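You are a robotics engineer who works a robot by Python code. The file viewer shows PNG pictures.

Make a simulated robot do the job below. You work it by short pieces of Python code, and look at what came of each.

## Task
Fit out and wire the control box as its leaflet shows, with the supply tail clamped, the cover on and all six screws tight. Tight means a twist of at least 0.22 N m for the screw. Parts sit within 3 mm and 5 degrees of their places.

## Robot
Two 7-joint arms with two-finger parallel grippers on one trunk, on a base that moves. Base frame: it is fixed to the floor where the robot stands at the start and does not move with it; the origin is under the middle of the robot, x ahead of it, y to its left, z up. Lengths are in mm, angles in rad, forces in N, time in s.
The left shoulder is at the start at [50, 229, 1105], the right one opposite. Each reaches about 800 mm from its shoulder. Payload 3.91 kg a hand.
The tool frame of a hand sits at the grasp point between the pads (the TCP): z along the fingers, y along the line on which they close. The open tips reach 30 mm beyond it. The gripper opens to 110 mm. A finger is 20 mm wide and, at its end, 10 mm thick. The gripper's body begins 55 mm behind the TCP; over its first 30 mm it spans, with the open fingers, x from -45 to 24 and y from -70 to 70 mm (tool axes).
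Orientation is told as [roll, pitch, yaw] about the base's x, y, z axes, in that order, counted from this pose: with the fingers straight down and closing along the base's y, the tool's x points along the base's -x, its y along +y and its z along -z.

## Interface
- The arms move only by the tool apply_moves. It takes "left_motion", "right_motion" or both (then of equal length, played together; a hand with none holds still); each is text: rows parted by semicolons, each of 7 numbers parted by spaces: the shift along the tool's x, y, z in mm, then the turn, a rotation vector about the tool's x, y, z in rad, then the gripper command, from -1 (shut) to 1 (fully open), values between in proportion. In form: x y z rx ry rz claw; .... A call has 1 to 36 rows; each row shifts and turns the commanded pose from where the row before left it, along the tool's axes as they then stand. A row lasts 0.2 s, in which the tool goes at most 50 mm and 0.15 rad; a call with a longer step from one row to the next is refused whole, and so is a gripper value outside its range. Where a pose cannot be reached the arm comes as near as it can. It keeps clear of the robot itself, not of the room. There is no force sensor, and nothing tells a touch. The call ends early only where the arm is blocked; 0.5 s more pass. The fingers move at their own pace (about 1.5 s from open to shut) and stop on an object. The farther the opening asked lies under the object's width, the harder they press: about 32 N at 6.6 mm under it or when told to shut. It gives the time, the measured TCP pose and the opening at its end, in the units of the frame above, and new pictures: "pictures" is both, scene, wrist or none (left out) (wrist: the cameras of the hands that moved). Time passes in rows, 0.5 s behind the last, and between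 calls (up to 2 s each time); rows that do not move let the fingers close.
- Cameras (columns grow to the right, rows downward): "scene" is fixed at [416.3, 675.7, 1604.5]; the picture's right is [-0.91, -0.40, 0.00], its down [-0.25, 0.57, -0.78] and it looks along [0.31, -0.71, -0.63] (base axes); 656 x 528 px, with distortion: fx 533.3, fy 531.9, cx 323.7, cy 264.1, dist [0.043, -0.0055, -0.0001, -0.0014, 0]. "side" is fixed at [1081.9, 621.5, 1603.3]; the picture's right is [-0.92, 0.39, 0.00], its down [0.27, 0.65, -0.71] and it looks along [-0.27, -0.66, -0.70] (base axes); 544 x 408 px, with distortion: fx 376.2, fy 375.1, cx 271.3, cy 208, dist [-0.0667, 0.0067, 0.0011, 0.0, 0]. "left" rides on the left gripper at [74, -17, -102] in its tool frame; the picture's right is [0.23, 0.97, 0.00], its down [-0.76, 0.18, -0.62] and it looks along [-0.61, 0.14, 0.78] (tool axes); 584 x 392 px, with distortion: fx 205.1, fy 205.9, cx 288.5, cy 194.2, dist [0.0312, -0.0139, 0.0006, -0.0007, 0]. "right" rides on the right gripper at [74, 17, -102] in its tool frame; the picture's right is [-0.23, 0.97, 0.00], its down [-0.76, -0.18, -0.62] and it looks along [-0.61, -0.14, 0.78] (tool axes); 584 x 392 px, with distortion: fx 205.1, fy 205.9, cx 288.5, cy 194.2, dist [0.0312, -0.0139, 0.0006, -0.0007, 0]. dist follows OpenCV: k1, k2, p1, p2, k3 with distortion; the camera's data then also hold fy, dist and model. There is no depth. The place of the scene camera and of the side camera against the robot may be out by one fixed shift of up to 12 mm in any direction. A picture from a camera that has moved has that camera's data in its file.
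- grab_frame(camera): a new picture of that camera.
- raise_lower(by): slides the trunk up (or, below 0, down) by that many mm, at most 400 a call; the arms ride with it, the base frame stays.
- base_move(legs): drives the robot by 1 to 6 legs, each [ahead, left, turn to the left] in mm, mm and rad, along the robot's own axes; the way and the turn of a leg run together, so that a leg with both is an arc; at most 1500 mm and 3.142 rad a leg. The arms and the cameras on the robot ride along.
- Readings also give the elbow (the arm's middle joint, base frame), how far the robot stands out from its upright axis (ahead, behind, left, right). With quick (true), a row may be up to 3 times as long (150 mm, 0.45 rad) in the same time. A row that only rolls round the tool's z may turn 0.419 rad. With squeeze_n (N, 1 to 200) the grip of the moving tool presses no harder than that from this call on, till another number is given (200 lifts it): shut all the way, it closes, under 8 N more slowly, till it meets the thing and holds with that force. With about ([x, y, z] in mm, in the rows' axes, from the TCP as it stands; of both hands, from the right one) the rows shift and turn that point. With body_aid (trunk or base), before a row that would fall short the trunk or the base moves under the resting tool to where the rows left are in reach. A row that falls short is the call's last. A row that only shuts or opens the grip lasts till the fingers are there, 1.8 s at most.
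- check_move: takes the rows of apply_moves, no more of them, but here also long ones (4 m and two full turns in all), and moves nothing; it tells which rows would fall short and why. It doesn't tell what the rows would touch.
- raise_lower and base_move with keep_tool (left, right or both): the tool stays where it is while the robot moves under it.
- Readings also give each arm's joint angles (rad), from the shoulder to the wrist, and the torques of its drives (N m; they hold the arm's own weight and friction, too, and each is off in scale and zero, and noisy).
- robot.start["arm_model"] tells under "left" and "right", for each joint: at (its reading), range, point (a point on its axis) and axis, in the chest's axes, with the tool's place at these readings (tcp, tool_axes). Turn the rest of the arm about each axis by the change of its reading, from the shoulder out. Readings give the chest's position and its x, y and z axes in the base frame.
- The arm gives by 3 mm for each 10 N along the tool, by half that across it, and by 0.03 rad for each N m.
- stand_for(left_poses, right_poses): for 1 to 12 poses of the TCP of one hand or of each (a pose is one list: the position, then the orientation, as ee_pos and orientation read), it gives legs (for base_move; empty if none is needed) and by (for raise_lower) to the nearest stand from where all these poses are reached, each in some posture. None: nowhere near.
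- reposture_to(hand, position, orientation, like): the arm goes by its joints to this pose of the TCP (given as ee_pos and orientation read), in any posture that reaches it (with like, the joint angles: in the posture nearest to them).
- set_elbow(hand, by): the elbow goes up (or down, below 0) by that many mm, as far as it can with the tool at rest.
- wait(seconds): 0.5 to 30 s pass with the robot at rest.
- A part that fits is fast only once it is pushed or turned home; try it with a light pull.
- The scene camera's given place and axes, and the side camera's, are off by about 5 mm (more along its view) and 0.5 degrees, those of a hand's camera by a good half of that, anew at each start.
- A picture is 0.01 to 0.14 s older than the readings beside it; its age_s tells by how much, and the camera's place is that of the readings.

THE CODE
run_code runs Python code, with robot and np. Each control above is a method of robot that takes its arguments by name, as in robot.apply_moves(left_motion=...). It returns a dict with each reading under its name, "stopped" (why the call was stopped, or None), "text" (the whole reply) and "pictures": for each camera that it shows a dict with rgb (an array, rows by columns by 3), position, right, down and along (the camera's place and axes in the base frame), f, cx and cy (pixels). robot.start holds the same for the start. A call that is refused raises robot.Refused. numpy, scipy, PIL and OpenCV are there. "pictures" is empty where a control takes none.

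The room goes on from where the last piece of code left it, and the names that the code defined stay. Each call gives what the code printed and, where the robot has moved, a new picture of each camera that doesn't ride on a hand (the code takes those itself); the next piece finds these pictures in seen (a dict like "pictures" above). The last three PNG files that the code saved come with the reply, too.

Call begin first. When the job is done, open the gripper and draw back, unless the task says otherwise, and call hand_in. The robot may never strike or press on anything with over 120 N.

Request:
begin()

```text
The code runs in /workdir/runs/start0.
t: 0.0
left_ee_pos: [477.4, 54.5, 1092.1]
left_orientation: [0.001, -0.002, 0.0]
left_gripper_width: 110.0
left_joint angles: [1.831, 0.307, -1.374, 1.388, -1.367, 1.881, -2.004]
left_joint torques: [15.8, -0.84, 4.05, -2.15, -0.13, 0.04, 0.0]
left_elbow: [341.4, 303.4, 1187.8]
right_ee_pos: [373.4, -302.8, 1083.7]
right_orientation: [0.0, -0.001, -0.001]
right_gripper_width: 110.0
right_joint angles: [-0.3, 2.22, 0.553, 1.965, -0.937, 1.485, -2.496]
right_joint torques: [9.93, 7.82, 6.36, -2.98, -0.01, -0.02, -0.04]
right_elbow: [125.0, -469.3, 1288.0]
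trunk travel left (down, up): [-325.0, 178.0]
robot x, y, heading: [-1.9, -2.6, 0.001]
stands out: [523.0, 295.0, 371.0, 544.0]
chest position: [-0.6, -0.2, 1104.2]
chest axes: [[1.0, 0.0, 0.0], [0.0, 1.0, 0.0], [0.0, 0.0, 1.0]]
at 0 s; pictures: scene, side
```

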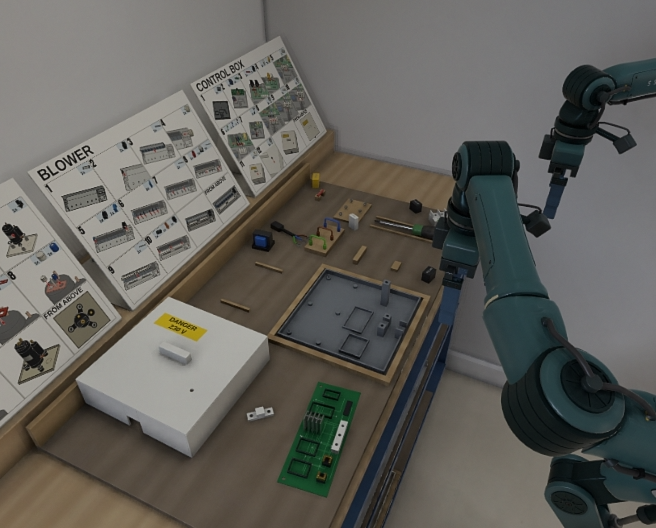

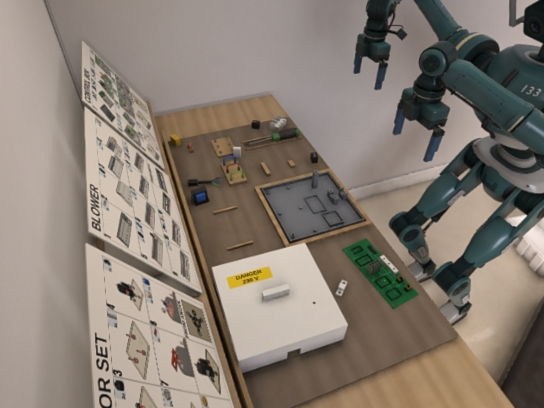

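```python
import os, json
print(os.getcwd(), os.listdir('.'))
s=robot.start
for k,v in s.items():
    if k not in('pictures','text'): print(k, v)
for k,v in s['pictures'].items():
    print(k,{a:b for a,b in v.items() if a!='rgb'})
print([x for x in dir(robot) if not x.startswith('_')])
from PIL import Image
for c in ['left','right']:
    r=robot.grab_frame(camera=c)
    p=r['pictures'][c]
    print({a:b for a,b in p.items() if a!='rgb'})
    Image.fromarray(p['rgb']).resize((1168,784),Image.LANCZOS).save(c+'.png')
Image.fromarray(s['pictures']['scene']['rgb']).resize((1968,1584),Image.LANCZOS).save('scene.png')
```

```text
/workdir/runs/start0 ['now.json', '.link', '.new', '.mark', '.shown', 'printed.txt', 'pics']
stopped None
t 0.0
left_ee_pos [477.4, 54.5, 1092.1]
left_orientation [0.001, -0.002, 0.0]
left_gripper_width 110.0
left_joint angles [1.831, 0.307, -1.374, 1.388, -1.367, 1.881, -2.004]
left_joint torques [15.8, -0.84, 4.05, -2.15, -0.13, 0.04, 0.0]
left_elbow [341.4, 303.4, 1187.8]
right_ee_pos [373.4, -302.8, 1083.7]
right_orientation [0.0, -0.001, -0.001]
right_gripper_width 110.0
right_joint angles [-0.3, 2.22, 0.553, 1.965, -0.937, 1.485, -2.496]
right_joint torques [9.93, 7.82, 6.36, -2.98, -0.01, -0.02, -0.04]
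right_elbow [125.0, -469.3, 1288.0]
trunk travel left (down, up) [-325.0, 178.0]
robot x, y, heading [-1.9, -2.6, 0.001]
stands out [523.0, 295.0, 371.0, 544.0]
chest position [-0.6, -0.2, 1104.2]
chest axes [[1.0, 0.0, 0.0], [0.0, 1.0, 0.0], [0.0, 0.0, 1.0]]
arm_model {'left': {'at': [1.8305, 0.30735, -1.37323, 1.38789, -1.36712, 1.88199, -2.00364], 'range': [[-1.15192, 2.96706], [-0.40143, 2.56563], [-2.56563, 2.56563], [0.03491, 2.51327], [-2.86234, 2.86234], [-2.00713, 2.00713], [-3.00197, 3.00197]], 'point': [[50.0, 164.6, 0.0], [50.0, 229.0, 0.0], [135.7, 257.1, 22.8], [340.3, 304.1, 81.2], [395.9, 230.5, 114.4], [477.5, 54.3, 176.9], [477.5, 54.3, 121.9]], 'axis': [[0.0, -1.0, 0.0], [-0.2568, 0.0, 0.9665], [-0.9212, -0.3026, -0.2447], [0.3092, -0.1872, -0.9324], [-0.4, 0.8639, -0.3061], [0.9075, 0.4201, -0.0002], [0.0003, 0.0, 1.0]], 'slides': [False, False, False, False, False, False, False], 'tcp': [477.5, 54.3, -13.1], 'tool_axes': [[-1.0, -0.0007, 0.0003], [-0.0007, 1.0, 0.0], [-0.0003, 0.0, -1.0]]}, 'right': {'at': [-0.30072, 2.21988, 0.55344, 1.96576, -0.93689, 1.48493, -2.496], 'range': [[-1.15192, 2.96706], [-0.40143, 2.56563], [-2.56563, 2.56563], [0.03491, 2.51327], [-2.86234, 2.86234], [-2.00713, 2.00713], [-3.00197, 3.00197]], 'point': [[50.0, -164.6, 0.0], [50.0, -229.0, 0.0], [66.6, -303.1, 53.7], [124.2, -469.6, 181.9], [211.1, -424.3, 185.5], [373.4, -301.9, 168.1], [373.4, -301.9, 113.1]], 'axis': [[0.0, -1.0, 0.0], [-0.9551, 0.0, 0.2961], [0.179, -0.7967, 0.5773], [-0.3014, 0.5142, 0.803], [0.7956, 0.5998, -0.0855], [-0.602, 0.7985, 0.0003], [0.0, 0.0004, -1.0]], 'slides': [False, False, False, False, False, False, False], 'tcp': [373.4, -301.9, -21.9], 'tool_axes': [[-1.0, -0.0004, 0.0], [-0.0004, 1.0, 0.0004], [0.0, 0.0004, -1.0]]}}
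scene {'position': array([ 416.3,  675.7, 1604.5]), 'right': array([-0.9144, -0.4049,  0.    ]), 'down': array([-0.2545,  0.5747, -0.7778]), 'along': array([ 0.3149, -0.7112, -0.6285]), 'f': 533.3, 'cx': 323.7, 'cy': 264.1, 'fy': 531.9, 'dist': array([ 0.043 , -0.0055, -0.0001, -0.0014,  0.    ]), 'model': 'radial', 'age_s': 0.099}
right {'position': array([ 300. , -284.6, 1184.9]), 'right': array([ 2.254e-01,  9.742e-01, -2.000e-04]), 'down': array([ 0.762 , -0.1762,  0.6231]), 'along': array([ 0.6071, -0.1406, -0.7821]), 'f': 205.1, 'cx': 288.5, 'cy': 194.2, 'fy': 205.9, 'dist': array([ 0.0312, -0.0139,  0.0006, -0.0007,  0.    ]), 'model': 'radial', 'age_s': 0.084}
left {'position': array([ 404.3,   37.4, 1195.3]), 'right': array([-0.2282,  0.9736, -0.0027]), 'down': array([0.7615, 0.1801, 0.6225]), 'along': array([ 0.6066,  0.14  , -0.7826]), 'f': 205.1, 'cx': 288.5, 'cy': 194.2, 'fy': 205.9, 'dist': array([ 0.0312, -0.0139,  0.0006, -0.0007,  0.    ]), 'model': 'radial', 'age_s': 0.106}
side {'position': array([1081.9,  621.5, 1603.3]), 'right': array([-0.9224,  0.3863,  0.    ]), 'down': array([ 0.2715,  0.6483, -0.7113]), 'along': array([-0.2748, -0.6561, -0.7028]), 'f': 376.2, 'cx': 271.3, 'cy': 208.0, 'fy': 375.1, 'dist': array([-0.0667,  0.0067,  0.0011,  0.    ,  0.    ]), 'model': 'radial', 'age_s': 0.107}
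['Refused', 'start']
{'position': array([ 404.3,   37.4, 1195.3]), 'right': array([-0.2282,  0.9736, -0.0027]), 'down': array([0.7615, 0.1801, 0.6225]), 'along': array([ 0.6066,  0.14  , -0.7826]), 'f': 205.1, 'cx': 288.5, 'cy': 194.2, 'fy': 205.9, 'dist': array([ 0.0312, -0.0139,  0.0006, -0.0007,  0.    ]), 'model': 'radial', 'age_s': 0.106}
{'position': array([ 300. , -284.6, 1184.9]), 'right': array([ 2.254e-01,  9.742e-01, -2.000e-04]), 'down': array([ 0.762 , -0.1762,  0.6231]), 'along': array([ 0.6071, -0.1406, -0.7821]), 'f': 205.1, 'cx': 288.5, 'cy': 194.2, 'fy': 205.9, 'dist': array([ 0.0312, -0.0139,  0.0006, -0.0007,  0.    ]), 'model': 'radial', 'age_s': 0.084}
at 0 s; pictures: left.png, right.png, scene.png
```

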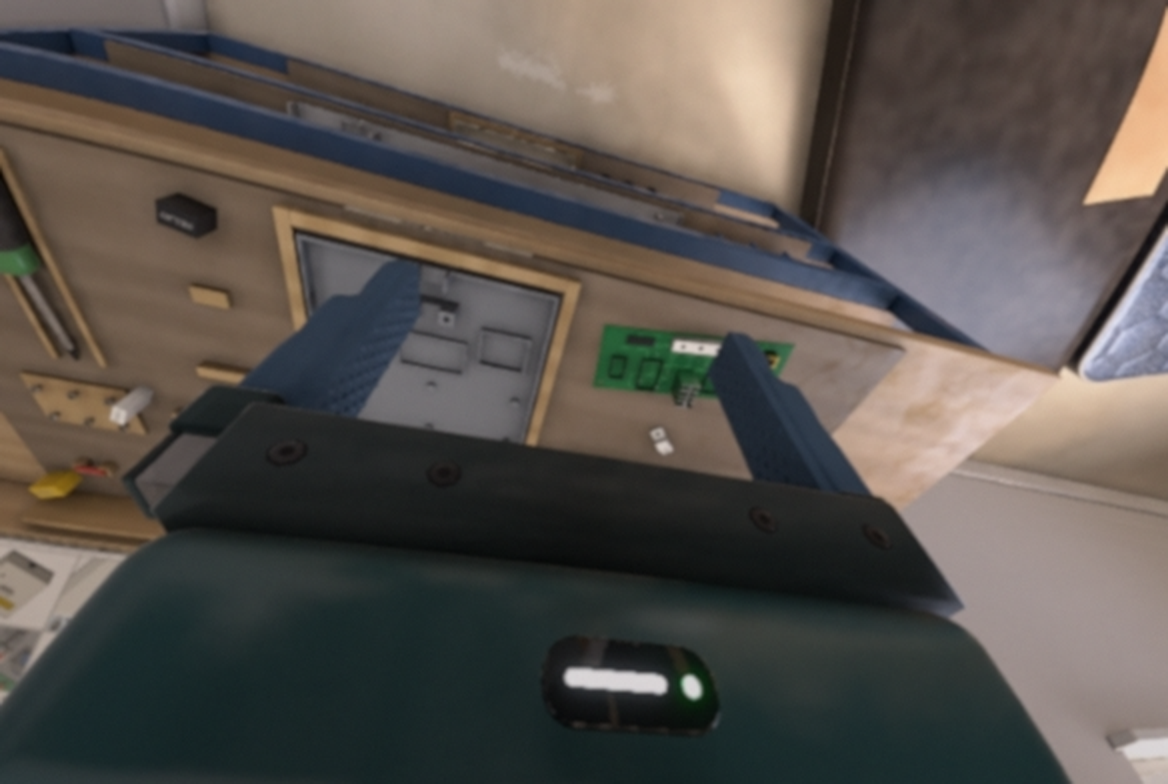

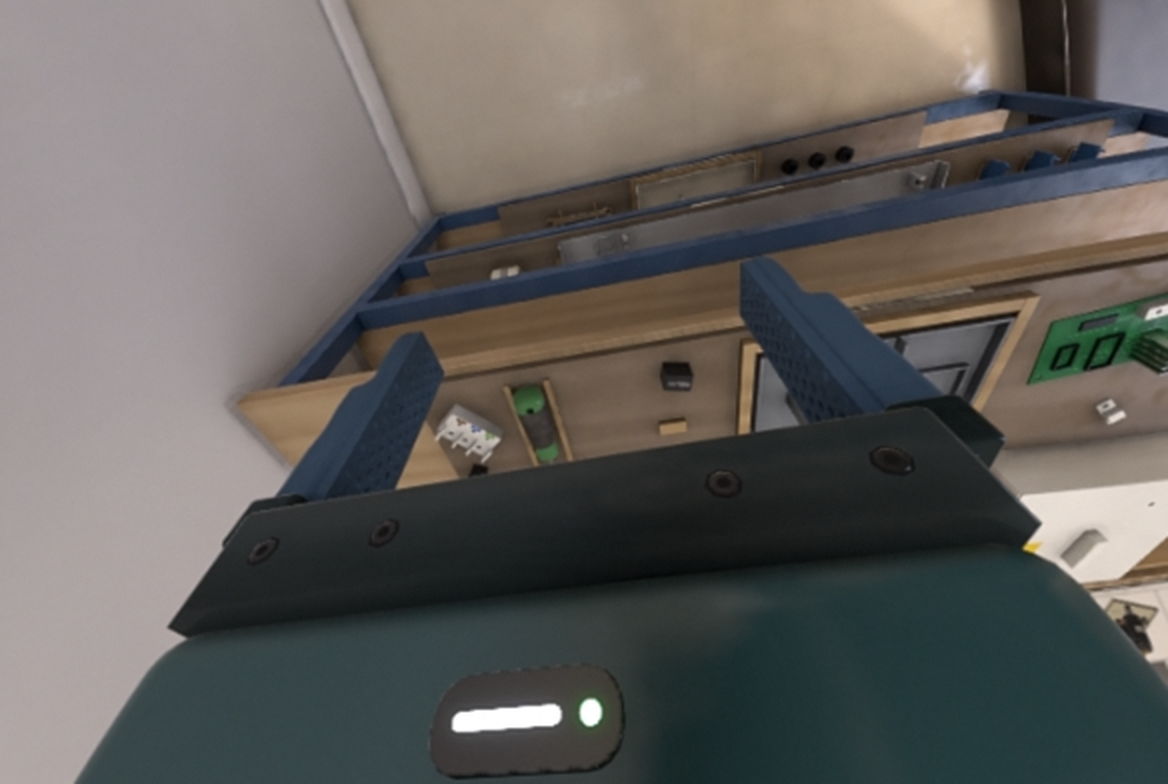

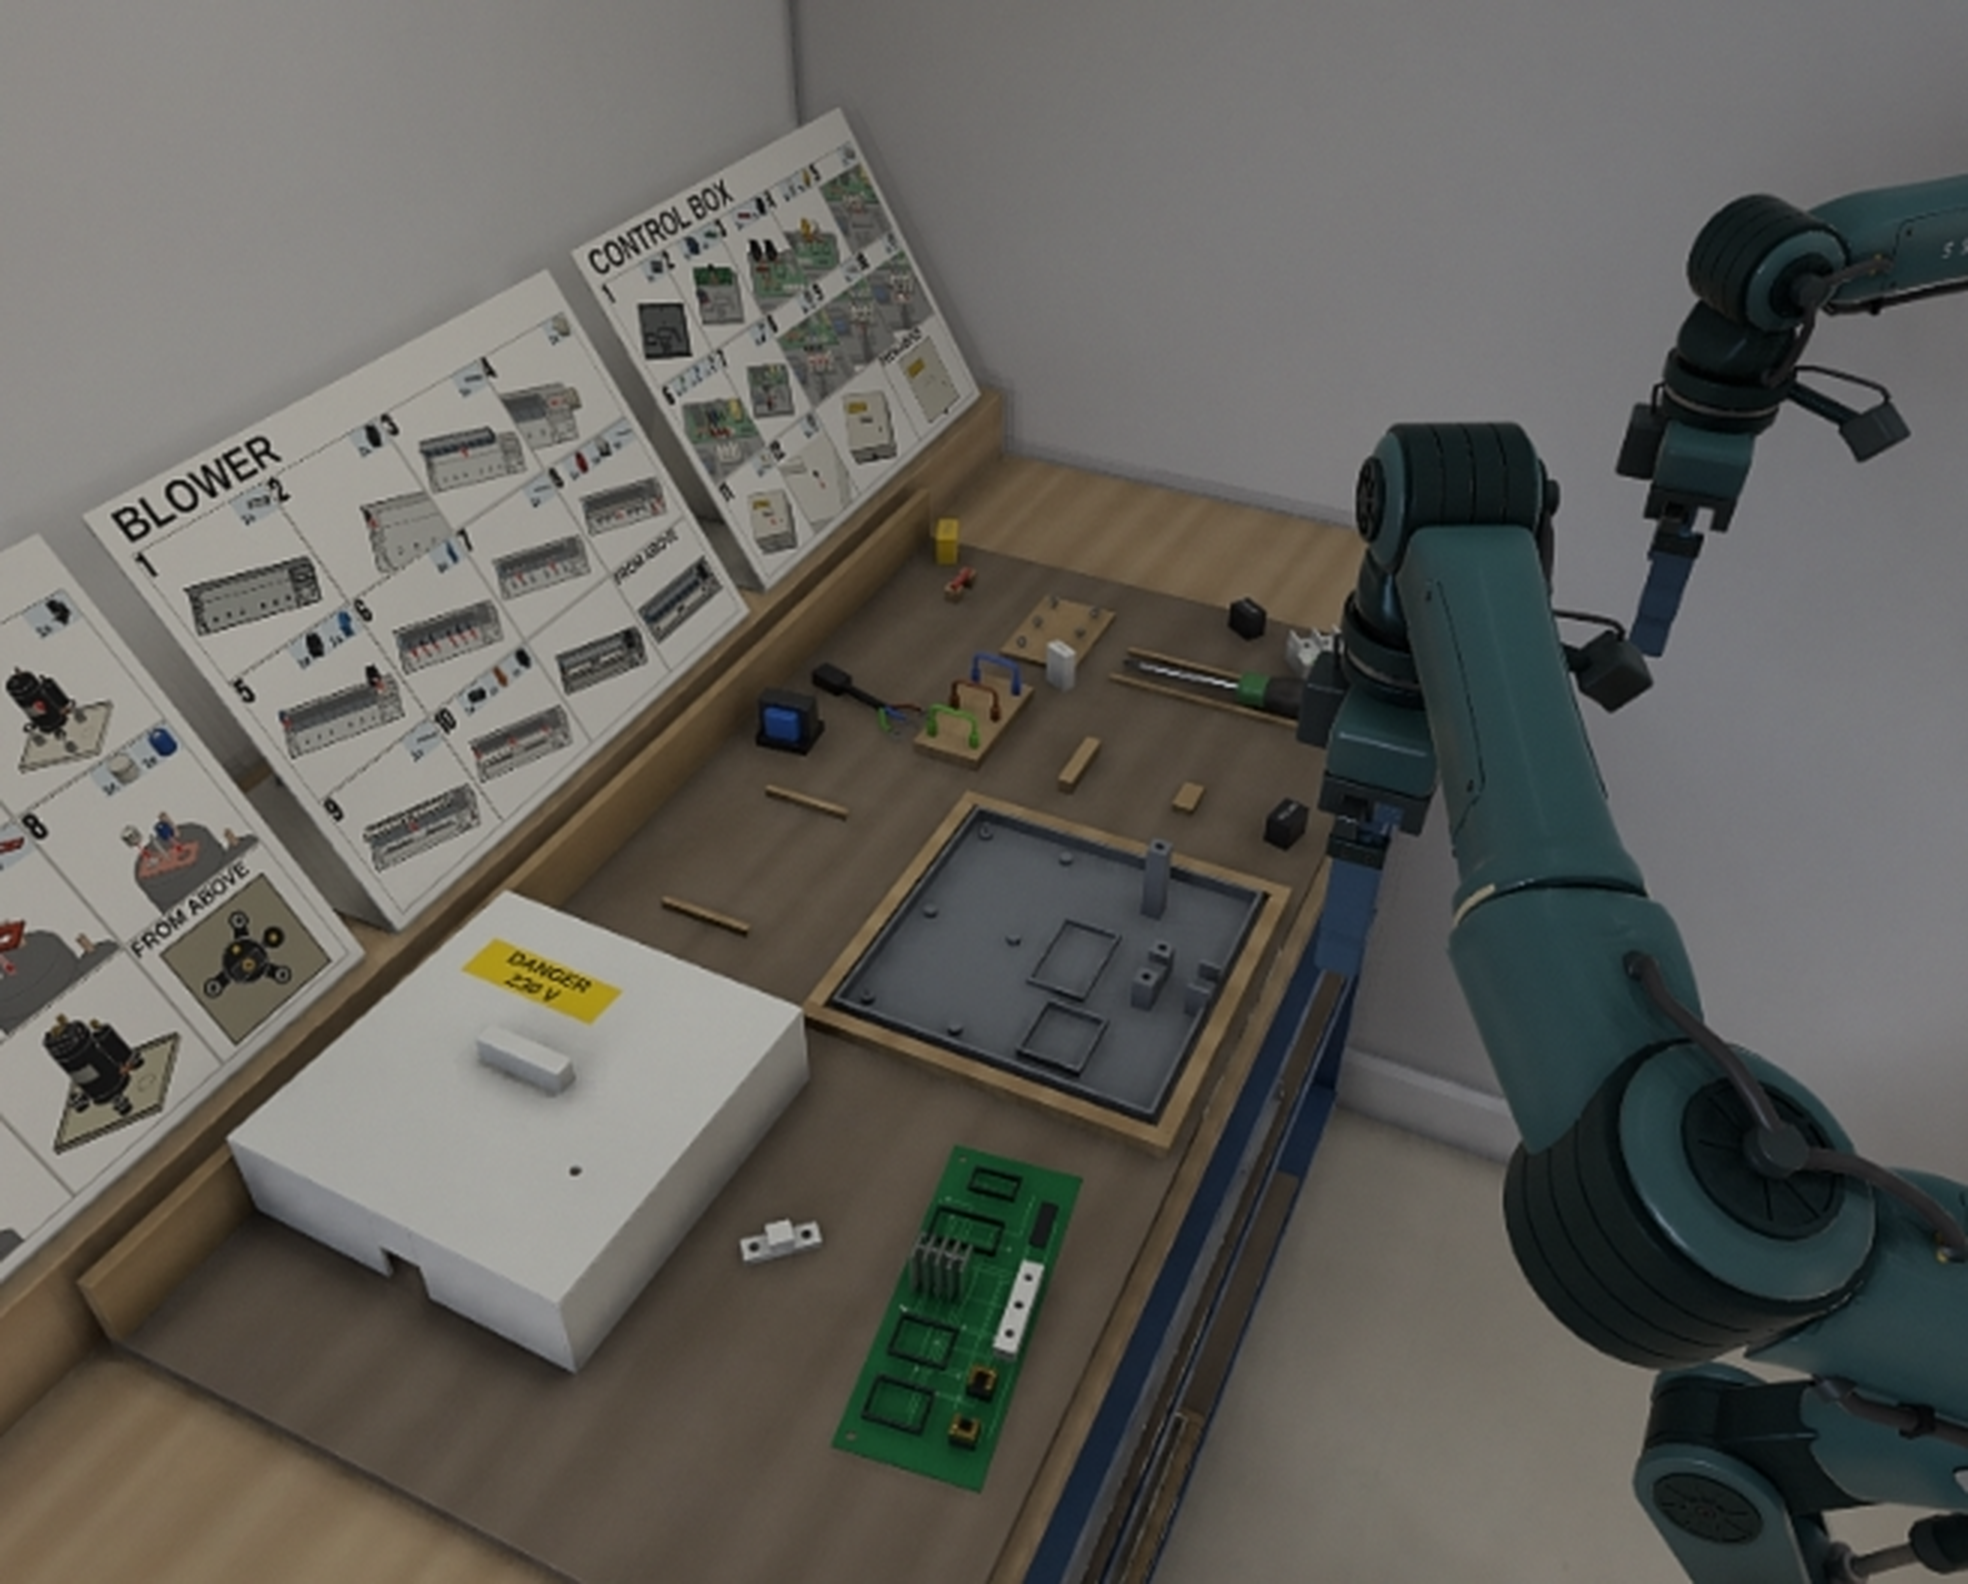

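```python
import time
lib = r'''
import numpy as np, cv2, pickle, os, time
from PIL import Image, ImageDraw
from scipy.spatial.transform import Rotation as Rot
R0=np.diag([-1.,1.,-1.])
def rpy2R(o): return Rot.from_euler('xyz',o).as_matrix()@R0
def R2rpy(R): return Rot.from_matrix(R@R0.T).as_euler('xyz')
def Kd(p):
    K=np.array([[p['f'],0,p['cx']],[0,p['fy'],p['cy']],[0,0,1.]]); return K,np.array(p['dist'],float)
def camR(p):
    M=np.array([p['right'],p['down'],p['along']],float).T
    u,s,vt=np.linalg.svd(M); return u@vt
def proj(p,X):
    X=np.atleast_2d(np.array(X,float)); K,d=Kd(p)
    Xc=(X-p['position'])@camR(p)
    x=Xc[:,0]/Xc[:,2]; y=Xc[:,1]/Xc[:,2]; r2=x*x+y*y
    k=1+d[0]*r2+d[1]*r2*r2+d[4]*r2**3
    xd=x*k+2*d[2]*x*y+d[3]*(r2+2*x*x); yd=y*k+d[2]*(r2+2*y*y)+2*d[3]*x*y
    return np.stack([K[0,0]*xd+K[0,2],K[1,1]*yd+K[1,2]],1)
def ray(p,uv):
    K,d=Kd(p)
    n=cv2.undistortPointsIter(np.array(uv,float).reshape(-1,1,2),K,d,None,None,(3,50,1e-9)).reshape(-1,2)
    v=np.c_[n,np.ones(len(n))]@camR(p).T
    v/=np.linalg.norm(v,axis=1)[:,None]
    return v
def onz(p,uv,z):
    v=ray(p,uv); t=(z-p['position'][2])/v[:,2]
    r=p['position']+v*t[:,None]
    return r[0] if np.ndim(uv)==1 else r
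def tri(obs):
    A=np.zeros((3,3));b=np.zeros(3)
    for p,uv in obs:
        v=ray(p,uv)[0]; M=np.eye(3)-np.outer(v,v); A+=M; b+=M@p['position']
    X=np.linalg.solve(A,b)
    err=[float(np.round(np.linalg.norm(proj(p,X)[0]-uv),2)) for p,uv in obs]
    return X,err
def crop(p,box,scale,name=None,grid=0,gain=1.0):
    im=Image.fromarray(np.clip(p['rgb']*gain,0,255).astype(np.uint8)).crop(box)
    im=im.resize((int(im.width*scale),int(im.height*scale)),Image.BICUBIC)
    if grid:
        d=ImageDraw.Draw(im)
        for x in range((box[0]//grid+1)*grid,box[2],grid):
            X=(x-box[0]+.5)*scale; d.line([X,0,X,8],fill=(255,255,0)); d.text((X+2,8),str(x),fill=(255,255,0))
        for y in range((box[1]//grid+1)*grid,box[3],grid):
            Y=(y-box[1]+.5)*scale; d.line([0,Y,8,Y],fill=(255,255,0)); d.text((10,Y-5),str(y),fill=(255,255,0))
    if name: im.save(name)
    return im
'''
open('lib.py','w').write(lib); exec(lib)
S0=robot.start['pictures']['scene']; D0=robot.start['pictures']['side']
crop(D0,(60,20,460,408),4,'side.png',20)
crop(S0,(180,20,350,210),8,'leaf.png',20,1.4)
```

```text
at 0 s; pictures: side.png, leaf.png
```

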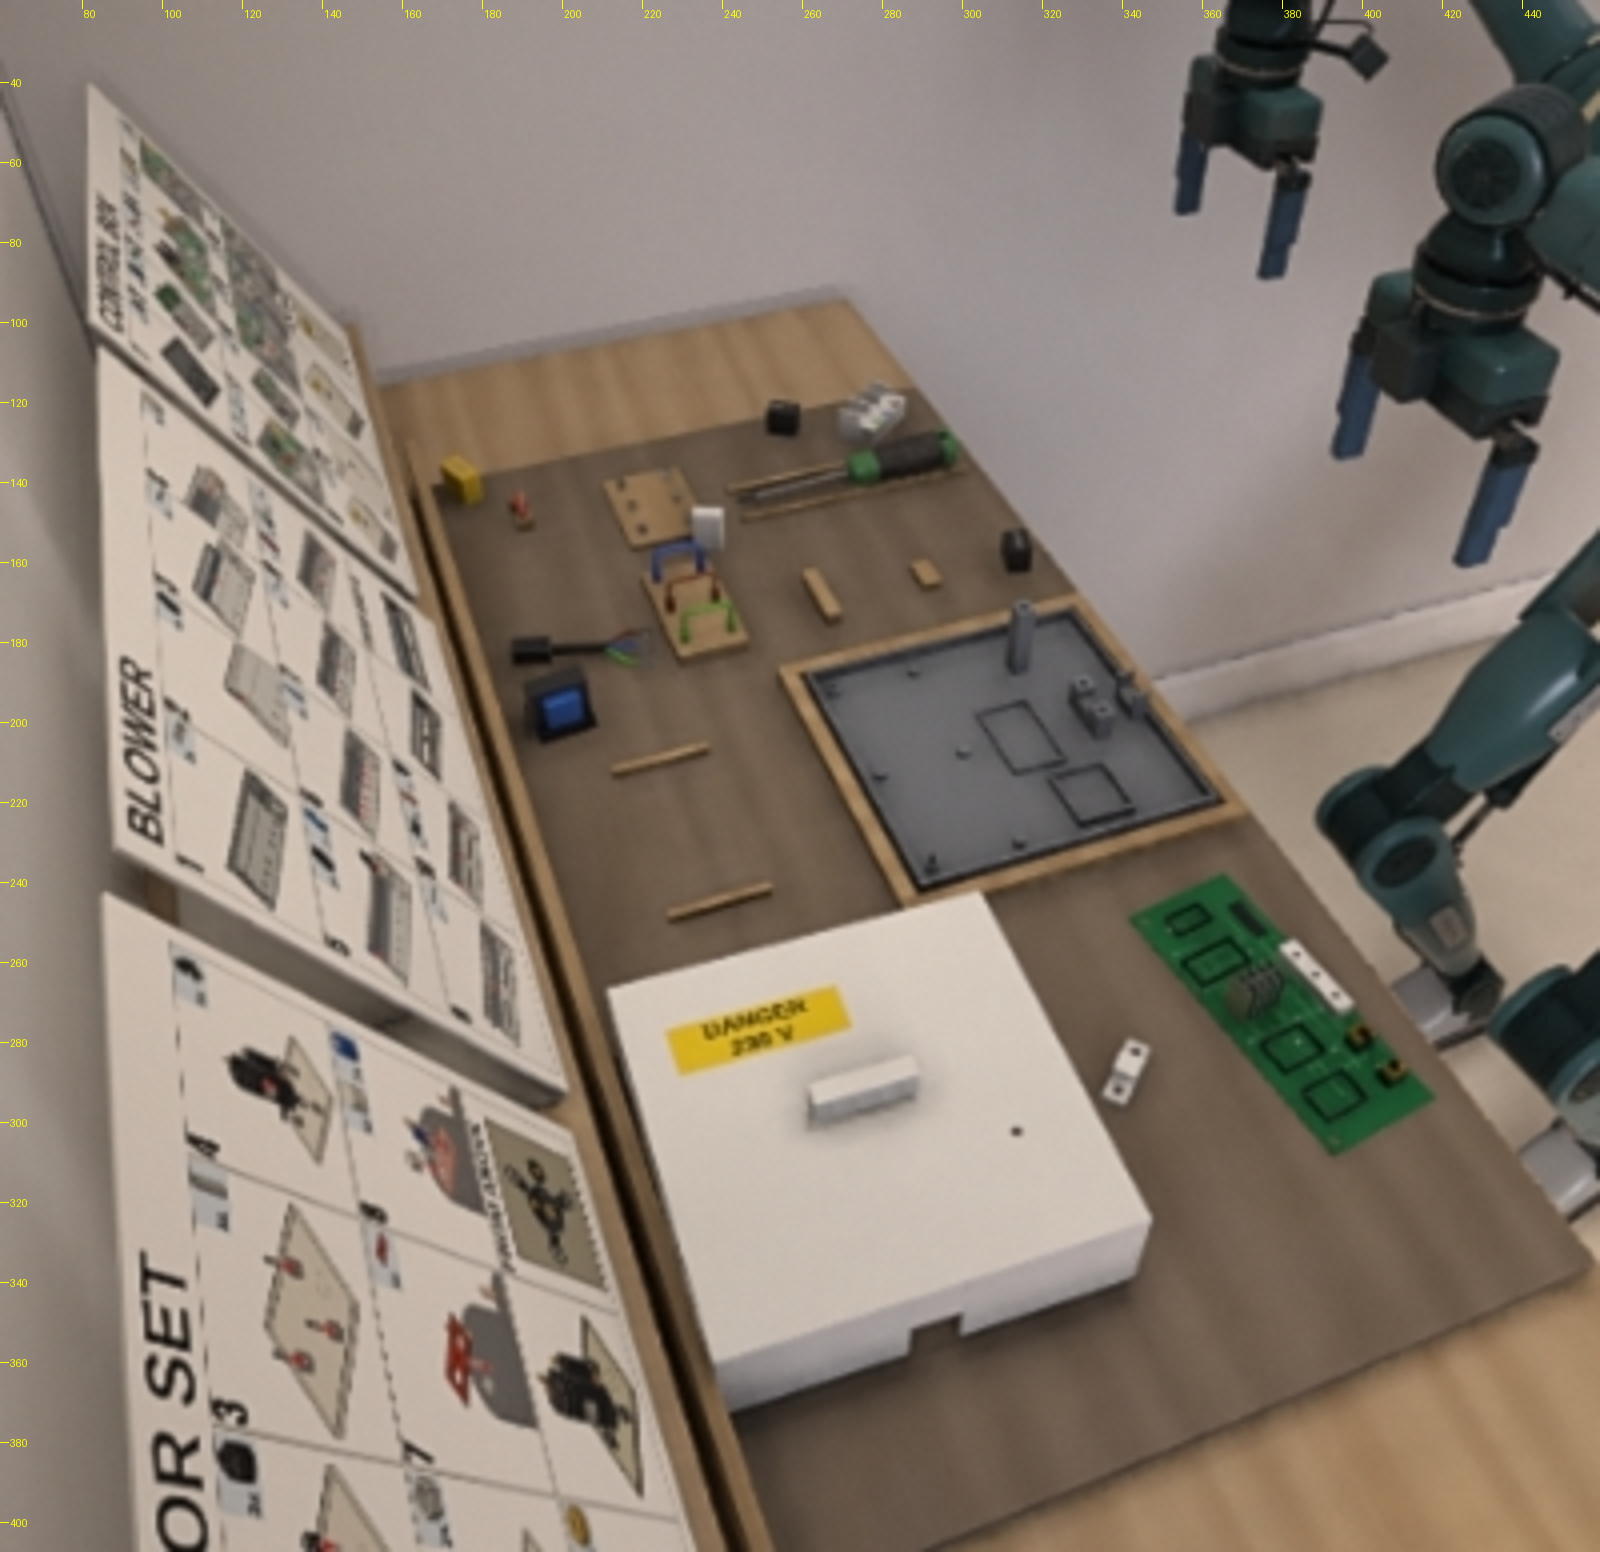

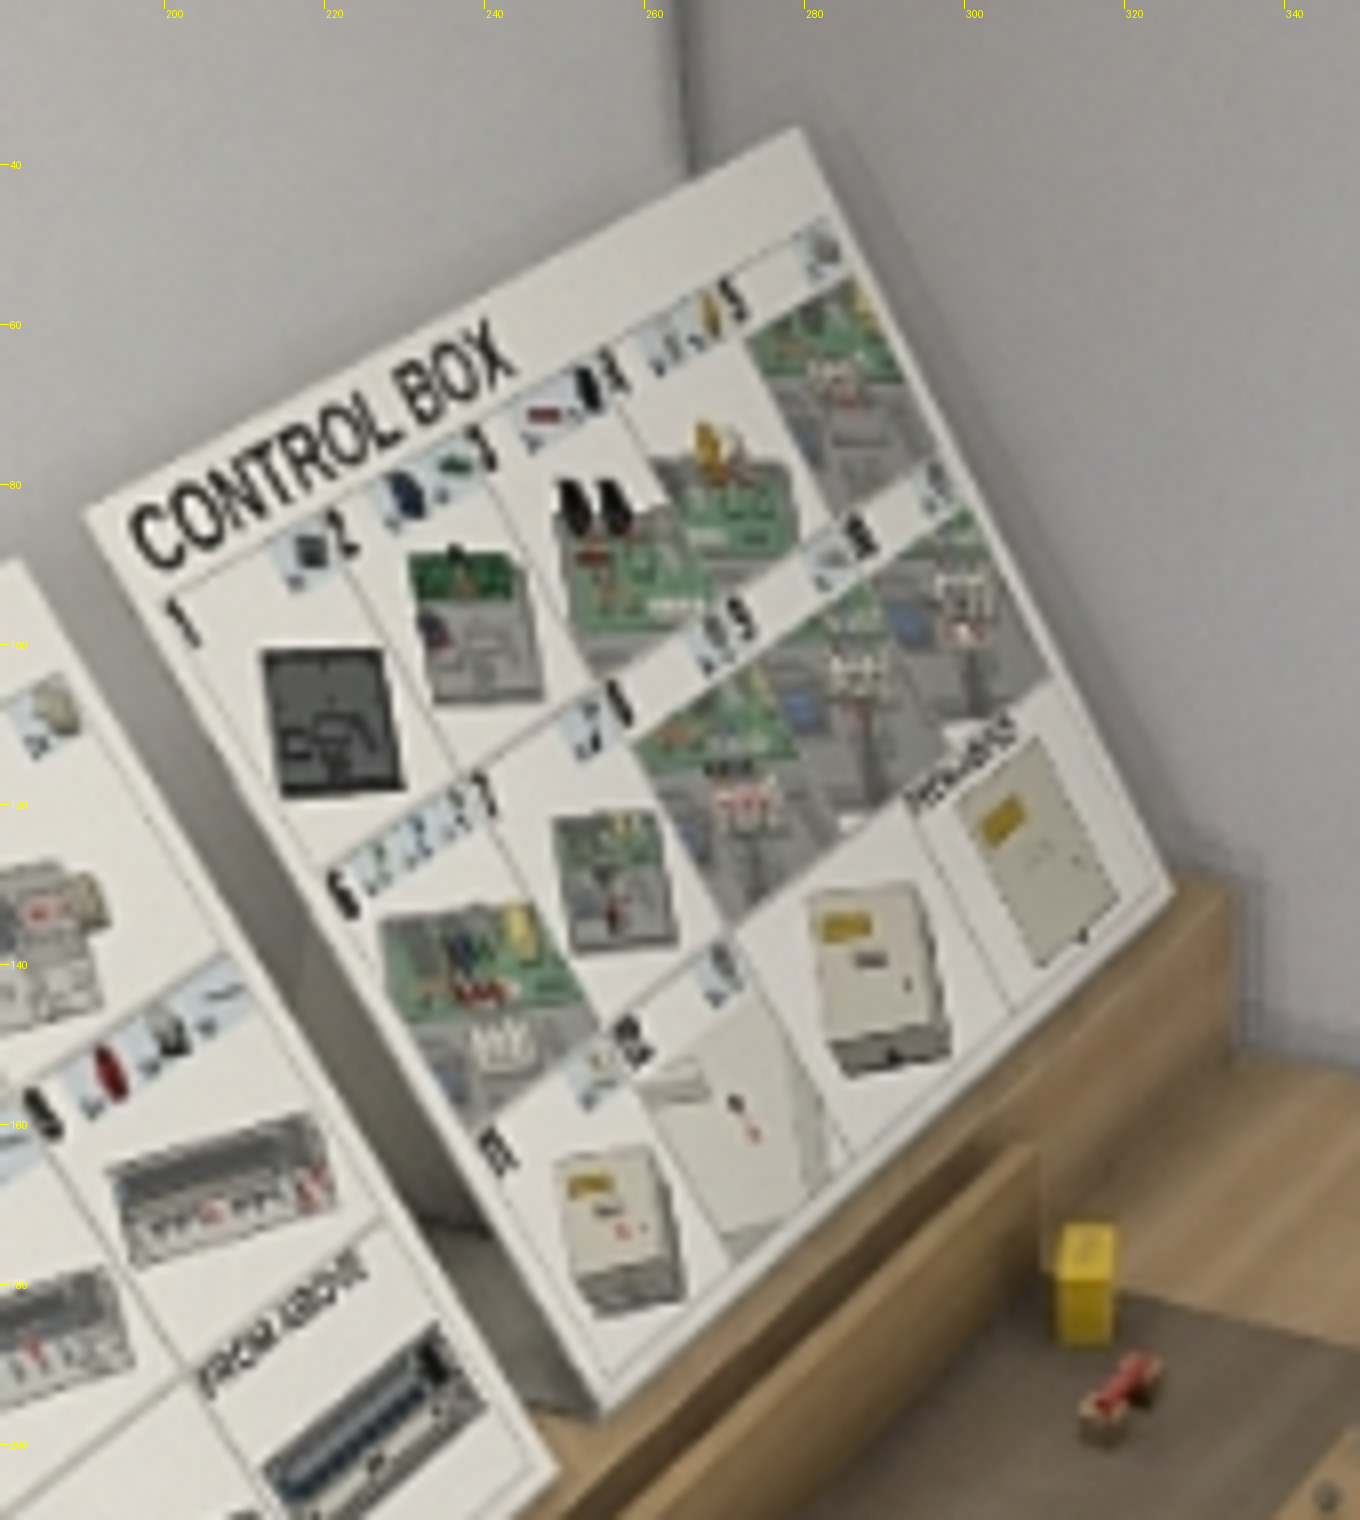

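```python
def sc(x,y): return (x/3-0.5,y/3-0.5)
def sd(x,y): return (60+x/4-0.5,20+y/4-0.5)
pts={
'leaf TR':((838,108),(90,85)),'leaf TL':((572,252),(88,320)),'leaf BL':((765,590),(420,595)),'leaf BR':((980,392),(355,370)),
'frame farR':((968,793),(781,668)),'frame nearR':((1290,888),(1080,595)),'frame nearL':((1168,1147),(1243,808)),'frame farL':((806,1008),(905,905)),
'post':((1159,847),(1022,607)),'cover hole':((575,1170),(1016,1131)),
'cover c1':((508,891),(608,989)),'cover c2':((803,1013),(982,892)),'cover c3':((561,1302),(1152,1219)),'cover c4':((228,1137),(714,1362)),
'pcb1':((954,1146),(1129,915)),'pcb2':((1083,1178),(1225,872)),'pcb3':((981,1492),(1434,1098)),'pcb4':((832,1445),(1337,1156)),
'yellow':((947,525),(458,465)),'fuse':((961,580),(520,503)),'white':((1061,648),(708,513)),'relay1':((1247,607),(783,408)),'relay2':((1287,810),(1016,538)),
'trafo':((785,700),(556,680)),'plug':((830,675),(530,645)),'clamp':((779,1228),(1126,1068)),'sd tip':((1125,665),(738,500)),'sd green':((1252,686),(862,466)),
'green':((951,712),(708,608)),'brown':((975,686),(692,577)),'blue':((996,659),(679,548)),
}
for k,(a,b) in pts.items():
    X,e=tri([(S0,sc(*a)),(D0,sd(*b))]); print(k,X.round(1),e)
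```

```text
leaf TR [1174.6 -726.9 1159.4] [2.38, 2.09]
leaf TL [1191.1 -319.5 1156.2] [2.22, 2.08]
leaf BL [1037.4 -303.8  902.6] [2.1, 1.77]
leaf BR [1025.6 -711.8  890.5] [3.93, 3.19]
frame farR [ 798.8 -181.9  850.2] [1.36, 1.02]
frame nearR [ 548.7 -171.2  853.1] [0.9, 0.59]
frame nearL [555.6  74.1 848.1] [1.23, 0.78]
frame farL [805.8  60.5 846. ] [0.94, 0.7]
post [ 631.1 -121.   902.9] [1.4, 0.96]
cover hole [834.3 262.5 899.6] [0.54, 0.4]
cover c1 [1008.1   87.7  895.7] [0.5, 0.42]
cover c2 [777.8 108.7 899.7] [0.79, 0.58]
cover c3 [793.4 334.1 899.1] [1.49, 1.05]
cover c4 [1024.   317.4  895.7] [0.86, 0.71]
pcb1 [673.3 121.2 842. ] [0.77, 0.52]
pcb2 [594.7 113.1 842.1] [0.28, 0.18]
pcb3 [574.2 309.6 839.3] [0.84, 0.5]
pcb4 [651.8 319.1 841.5] [1.17, 0.73]
yellow [ 969.3 -517.5  869. ] [1.69, 1.37]
fuse [ 930.  -462.5  851.8] [2.3, 1.83]
white [ 794.4 -359.8  874.3] [1.37, 1.03]
relay1 [ 675.7 -497.3  866.2] [1.82, 1.29]
relay2 [ 570.8 -240.6  866.1] [1.62, 1.09]
trafo [ 963.8 -201.6  877.3] [1.91, 1.55]
plug [ 967.5 -280.2  850.2] [1.72, 1.4]
clamp [736.5 222.3 848.9] [1.5, 1.04]
sd tip [ 752.6 -406.3  842.8] [2.33, 1.71]
sd green [ 640.9 -395.8  857.4] [1.7, 1.19]
green [ 836.6 -235.   880. ] [1.56, 1.2]
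brown [ 835.1 -277.7  878. ] [1.71, 1.31]
blue [ 833.4 -315.4  880.3] [1.44, 1.1]
at 0 s; pictures: none, as the robot has not moved
```

```python
lib2 = r'''
AM=robot.start['arm_model']
def fk(hand,q,full=False):
    m=AM[hand]; R=np.eye(3); t=np.zeros(3); P=[];A=[]
    for i in range(7):
        a=np.array(m['axis'][i],float); a/=np.linalg.norm(a); p=np.array(m['point'][i],float)
        P.append(R@p+t); A.append(R@a)
        Ri=Rot.from_rotvec(a*(q[i]-m['at'][i])).as_matrix()
        t=R@(p-Ri@p)+t; R=R@Ri
    pos=R@np.array(m['tcp'])+t; Rt=R@np.array(m['tool_axes']).T
    return (pos,Rt,np.array(P),np.array(A)) if full else (pos,Rt)
'''
exec(lib2)
for h in ['left','right']:
    pos,Rt,P,A=fk(h,np.zeros(7),True); print(h,pos.round(1),'\n',Rt.round(2),'\n',P.round(1),'\n',A.round(2))
for nm,uv in [('footR',sd(1400,1000)),('footL',sd(1525,1160))]:
    for z in (0,50,100): print(nm,z,onz(D0,uv,z).round())
for nm,uv in [('kneeR',sd(1320,820)),('kneeL',sd(1492,1020))]:
    for z in (100,200,300,400,500): print(nm,z,onz(D0,uv,z).round())
print(onz(D0,sd(1590,1260),838),onz(D0,sd(850,300),838))
for pose in ([965,-200,870,0,0,0],[970,-517,870,0,0,0],[900,-200,870,0,0,0]):
    try: 
        r=robot.stand_for(right_poses=[pose]); print(r['text'])
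    except Exception as e: print(e)
crop(D0,(340,0,544,408),4,'side.png',20)
```

```text
left [  49.9  229.  -800. ] 
 [[-1.  0. -0.]
 [ 0.  1.  0.]
 [ 0.  0. -1.]] 
 [[  50.   164.6    0. ]
 [  50.   229.     0. ]
 [  50.   229.   -93. ]
 [  70.   229.  -310. ]
 [  50.   229.  -406. ]
 [  49.9  229.  -610. ]
 [  49.9  229.  -665. ]] 
 [[ 0. -1.  0.]
 [ 1.  0. -0.]
 [ 0. -0.  1.]
 [ 0. -1. -0.]
 [ 0. -0.  1.]
 [-0. -1. -0.]
 [ 0. -0.  1.]]
right [  50. -229. -800.] 
 [[-1. -0.  0.]
 [-0.  1.  0.]
 [-0.  0. -1.]] 
 [[  50.  -164.6    0. ]
 [  50.  -229.     0. ]
 [  50.  -229.   -93. ]
 [  70.  -229.  -310. ]
 [  50.  -228.9 -406. ]
 [  50.  -229.  -610. ]
 [  50.  -228.9 -665. ]] 
 [[ 0. -1.  0.]
 [-1.  0. -0.]
 [ 0.  0. -1.]
 [-0. -1. -0.]
 [ 0.  0. -1.]
 [ 0. -1. -0.]
 [ 0.  0. -1.]]
footR 0 [ -36. -171.    0.]
footR 50 [  -1. -146.   50.]
footR 100 [  33. -121.  100.]
footL 0 [-30.  85.   0.]
footL 50 [  5. 102.  50.]
footL 100 [ 39. 119. 100.]
kneeR 100 [ -53. -413.  100.]
kneeR 200 [  22. -344.  200.]
kneeR 300 [  98. -275.  300.]
kneeR 400 [ 173. -207.  400.]
kneeR 500 [ 249. -138.  500.]
kneeL 100 [-53. -51. 100.]
kneeL 200 [ 23.  -7. 200.]
kneeL 300 [ 98.  38. 300.]
kneeL 400 [174.  83. 400.]
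kneeL 500 [249. 128. 500.]
[559.42202747 429.94792962 838.        ] [ 516.24073381 -721.48970105  838.        ]
legs: [[225.0, -75.0, 0.0], [0.0, 0.0, 1.047]]
by: 0.0
legs: [[225.0, -375.0, 0.0], [0.0, 0.0, 1.047]]
by: 0.0
legs: [[225.0, 0.0, 0.0], [0.0, 0.0, 1.047]]
by: 0.0
at 0 s; pictures: scene, side, side.png
```

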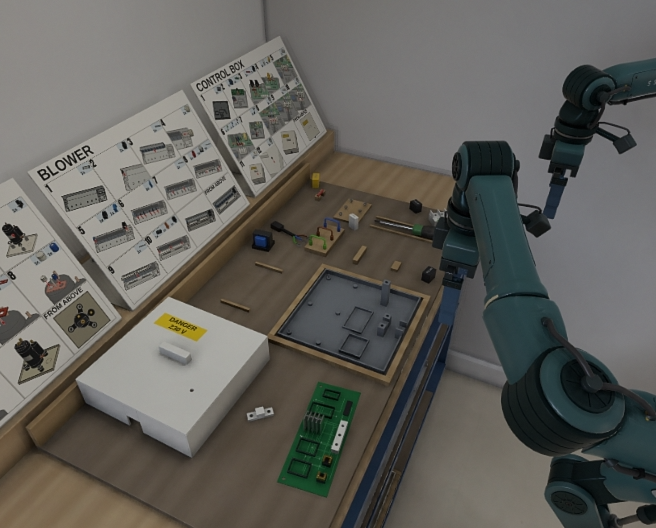

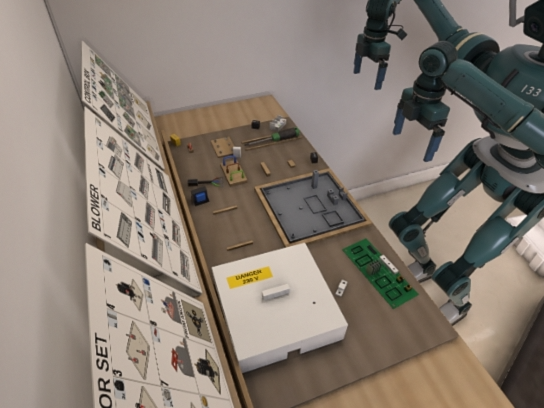

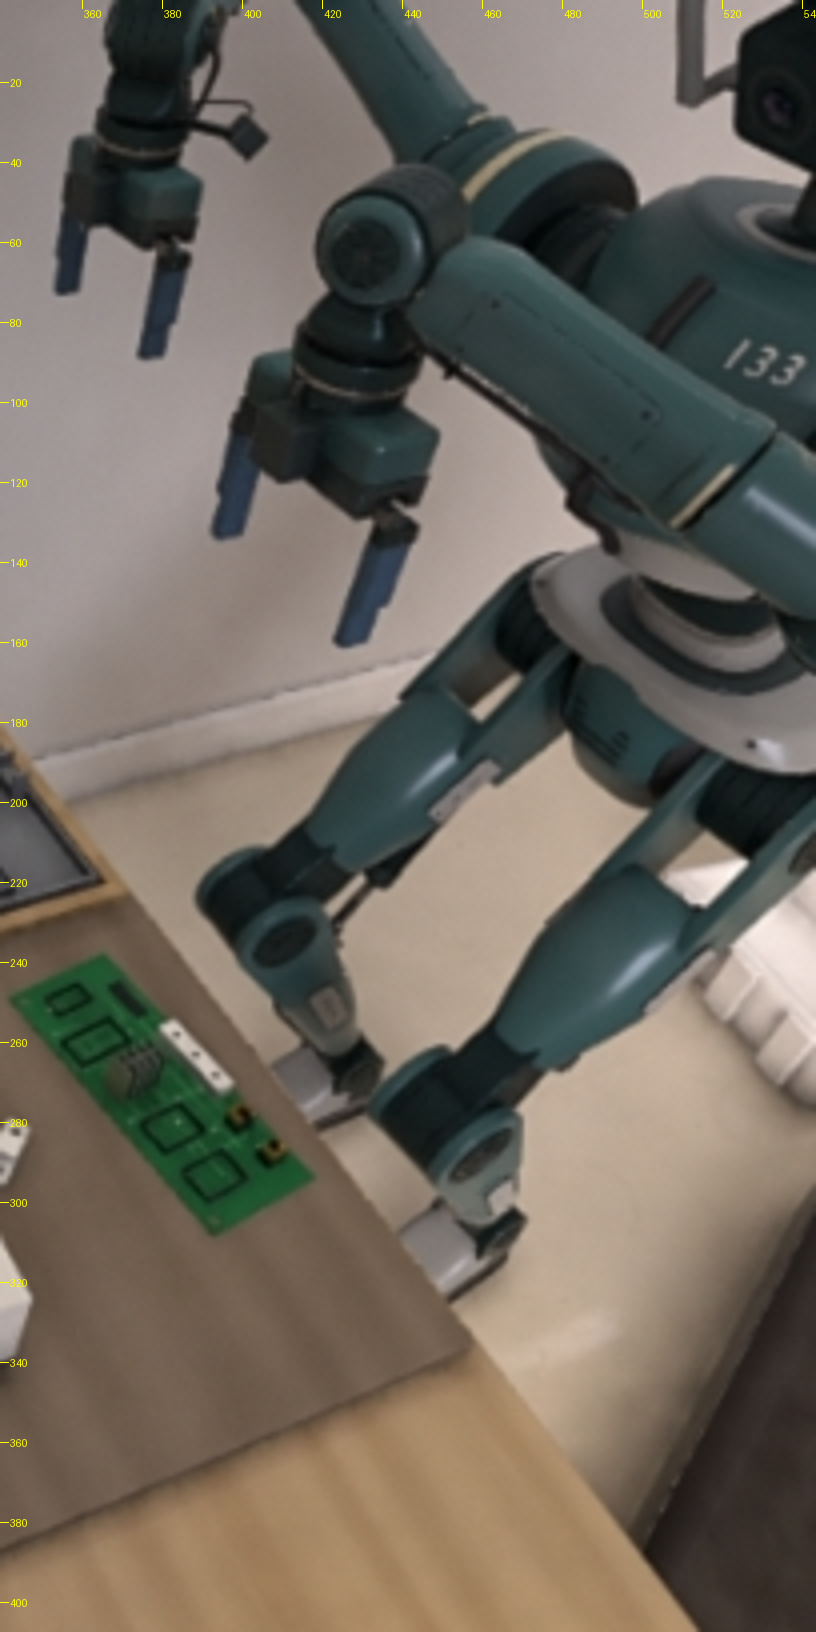

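```python
def sd2(x,y): return (340+x/4-.5,y/4-.5)
print('wall',onz(D0,sd2(70,808),0),onz(D0,sd2(400,715),0))
print('dark',onz(D0,sd2(635,1535),0),onz(D0,sd2(816,1195),0))
print('white',onz(D0,sd2(700,985),0),onz(D0,sd2(816,1110),0))
print('wall scene',onz(S0,sc(1340,1105),0),onz(S0,sc(1510,1165),0))
print('table edge',onz(S0,sc(1020,1584),830),onz(S0,sc(1340,970),830), onz(S0,sc(1010,455),830), onz(S0,sc(1350,525),830))
L0=robot.start['pictures']['left'];Rr0=robot.start['pictures']['right']
h=lambda x,y:(x/2-.5,y/2-.5)
print('R cam wall',onz(Rr0,h(425,225),0),onz(Rr0,h(340,0),0),'leg',onz(Rr0,h(432,218),0),onz(Rr0,h(985,93),0),'dark',onz(Rr0,h(1020,0),0),onz(Rr0,h(1025,90),0))
print(robot.start['text'])
```

```text
wall [ -56.87163027 -723.29457182    0.        ] [-694.04100886 -703.07227233    0.        ]
dark [-22.25594487 469.48307566   0.        ] [-559.53336437  250.82058023    0.        ]
white [-6.95930560e+02 -6.46791578e+01 -2.27373675e-13] [-670.67025688  157.93130829    0.        ]
wall scene [ 531.5417049  -748.68649304    0.        ] [ 318.12422655 -740.62638827    0.        ]
table edge [541.28836285 337.20622191 830.        ] [ 500.06696018 -127.49779492  830.        ] [ 996.63513024 -731.43810678  830.        ] [ 637.94893778 -728.99658017  830.        ]
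R cam wall [ 555.39289846 -781.0375284     0.        ] [  99.61883437 -747.18863639    0.        ] leg [ 542.50596336 -753.82976827    0.        ] [576.76153786 623.71515725   0.        ] dark [412.55547364 643.74816142   0.        ] [590.1424124 714.2151246   0.       ]
t: 0.0
left_ee_pos: [477.4, 54.5, 1092.1]
left_orientation: [0.001, -0.002, 0.0]
left_gripper_width: 110.0
left_joint angles: [1.831, 0.307, -1.374, 1.388, -1.367, 1.881, -2.004]
left_joint torques: [15.8, -0.84, 4.05, -2.15, -0.13, 0.04, 0.0]
left_elbow: [341.4, 303.4, 1187.8]
right_ee_pos: [373.4, -302.8, 1083.7]
right_orientation: [0.0, -0.001, -0.001]
right_gripper_width: 110.0
right_joint angles: [-0.3, 2.22, 0.553, 1.965, -0.937, 1.485, -2.496]
right_joint torques: [9.93, 7.82, 6.36, -2.98, -0.01, -0.02, -0.04]
right_elbow: [125.0, -469.3, 1288.0]
trunk travel left (down, up): [-325.0, 178.0]
robot x, y, heading: [-1.9, -2.6, 0.001]
stands out: [523.0, 295.0, 371.0, 544.0]
chest position: [-0.6, -0.2, 1104.2]
chest axes: [[1.0, 0.0, 0.0], [0.0, 1.0, 0.0], [0.0, 0.0, 1.0]]
at 0 s; pictures: none, as the robot has not moved
```

```python
lib3 = r'''
ST={'r':robot.start}
GR={'left':1.0,'right':1.0}
LOG=[]
def upd(r):
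    if 'left_ee_pos' in r: ST['r']=r
    if r.get('stopped'): print('STOPPED:',r['stopped'])
    return r
def pose(h):
    r=ST['r']; return np.array(r[h+'_ee_pos'],float),rpy2R(r[h+'_orientation'])
def qq(h): return np.array(ST['r'][h+'_joint angles'])
def tq(h): return np.array(ST['r'][h+'_joint torques'])
def wid(h): return ST['r'][h+'_gripper_width']
def g_of(w): return float(np.clip(w/55.-1,-1,1))
def show(h=None):
    r=ST['r']
    for k in ([h] if h else ['left','right']):
        print(k,r[k+'_ee_pos'],r[k+'_orientation'],'w',r[k+'_gripper_width'],'q',np.round(r[k+'_joint angles'],2).tolist(),'elb',r[k+'_elbow'])
    if not h: print('t',r['t'],'base',r['robot x, y, heading'],'chest',r['chest position'],'out',r['stands out'])
def mkrows(p0,Ra,p1,Rb,g,step=30,astep=0.12,n=None):
    p0=np.array(p0,float);p1=np.array(p1,float)
    rv=Rot.from_matrix(Ra.T@Rb).as_rotvec()
    if n is None: n=max(1,int(np.ceil(max(np.linalg.norm(p1-p0)/step,np.linalg.norm(rv)/astep)-1e-9)))
    rows=[];R=Ra.copy();dR=Rot.from_rotvec(rv/n).as_matrix()
    for i in range(n):
        rows.append(list(R.T@(p1-p0)/n)+list(rv/n)+[g]); R=R@dR
    return rows
def txt(rows): return '; '.join(' '.join('%.5f'%v for v in r) for r in rows)
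def play(h,rows,**kw):
    r=None
    for i in range(0,len(rows),36):
        r=upd(robot.apply_moves(**{h+'_motion':txt(rows[i:i+36])},**kw))
        GR[h]=rows[min(i+35,len(rows)-1)][6]
        if r.get('stopped'): break
    return r
def path_rows(h,wps,g=None,step=30,astep=0.12):
    p,R=pose(h); rows=[]
    if g is None: g=GR[h]
    for p1,R1 in wps:
        if R1 is None: R1=R
        if p1 is None: p1=p
        rows+=mkrows(p,R,p1,R1,g,step,astep); p,R=np.array(p1,float),R1
    return rows
def go(h,p1=None,R1=None,g=None,step=30,astep=0.12,**kw):
    return play(h,path_rows(h,[(p1,R1)],g,step,astep),**kw)
def gos(h,wps,g=None,step=30,astep=0.12,**kw):
    return play(h,path_rows(h,wps,g,step,astep),**kw)
def chk(h,wps,step=40,astep=0.14):
    rows=path_rows(h,wps,None,step,astep)
    if len(rows)>36: rows=path_rows(h,wps,None,150,0.4)
    return robot.check_move(**{h+'_motion':txt(rows)})['text']
def rel(h,d,g=None,step=30,**kw):
    p,R=pose(h); return go(h,p+np.array(d,float),R,g,step,**kw)
def grip(h,w,**kw):
    return play(h,[[0,0,0,0,0,0,g_of(w)]],**kw)
def Rz(a): return Rot.from_euler('z',a,degrees=True).as_matrix()
def Ry(a): return Rot.from_euler('y',a,degrees=True).as_matrix()
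def Rx(a): return Rot.from_euler('x',a,degrees=True).as_matrix()
def ori(yaw=0,pitch=0,roll=0):
    """degrees; pitch>0: fingers lean forward (+x before yaw)"""
    return Rz(yaw)@Ry(-pitch)@Rx(roll)@R0
PICS={}
def snap(c,name=None):
    r=robot.grab_frame(camera=c); p=dict(r['pictures'][c]); p['cam']=c
    if c in('left','right'):
        p['tcp'],p['Rt']=pose(c); p['q']=qq(c); p['w']=wid(c)
    if name: PICS[name]=p; pickle.dump(p,open('pk/'+name+'.pk','wb'))
    return p
os.makedirs('pk',exist_ok=True)
'''
exec(lib3)
r=upd(robot.raise_lower(by=150)); show()
p=snap('side'); crop(p,(340,0,544,408),3,'side.png',20)
```

```text
left [477.5, 53.7, 1240.6] [0.001, -0.002, 0.002] w 110.0 q [1.83, 0.31, -1.37, 1.39, -1.37, 1.88, -2.0] elb [341.4, 301.0, 1335.7]
right [373.1, -301.8, 1232.4] [0.0, 0.001, -0.001] w 110.0 q [-0.3, 2.22, 0.55, 1.96, -0.94, 1.48, -2.5] elb [123.8, -471.5, 1436.3]
t 2.4 base [-1.9, -2.6, 0.001] chest [0.3, 0.4, 1253.3] out [523.0, 295.0, 371.0, 544.0]
at 2 s; pictures: scene, side, side.png
```

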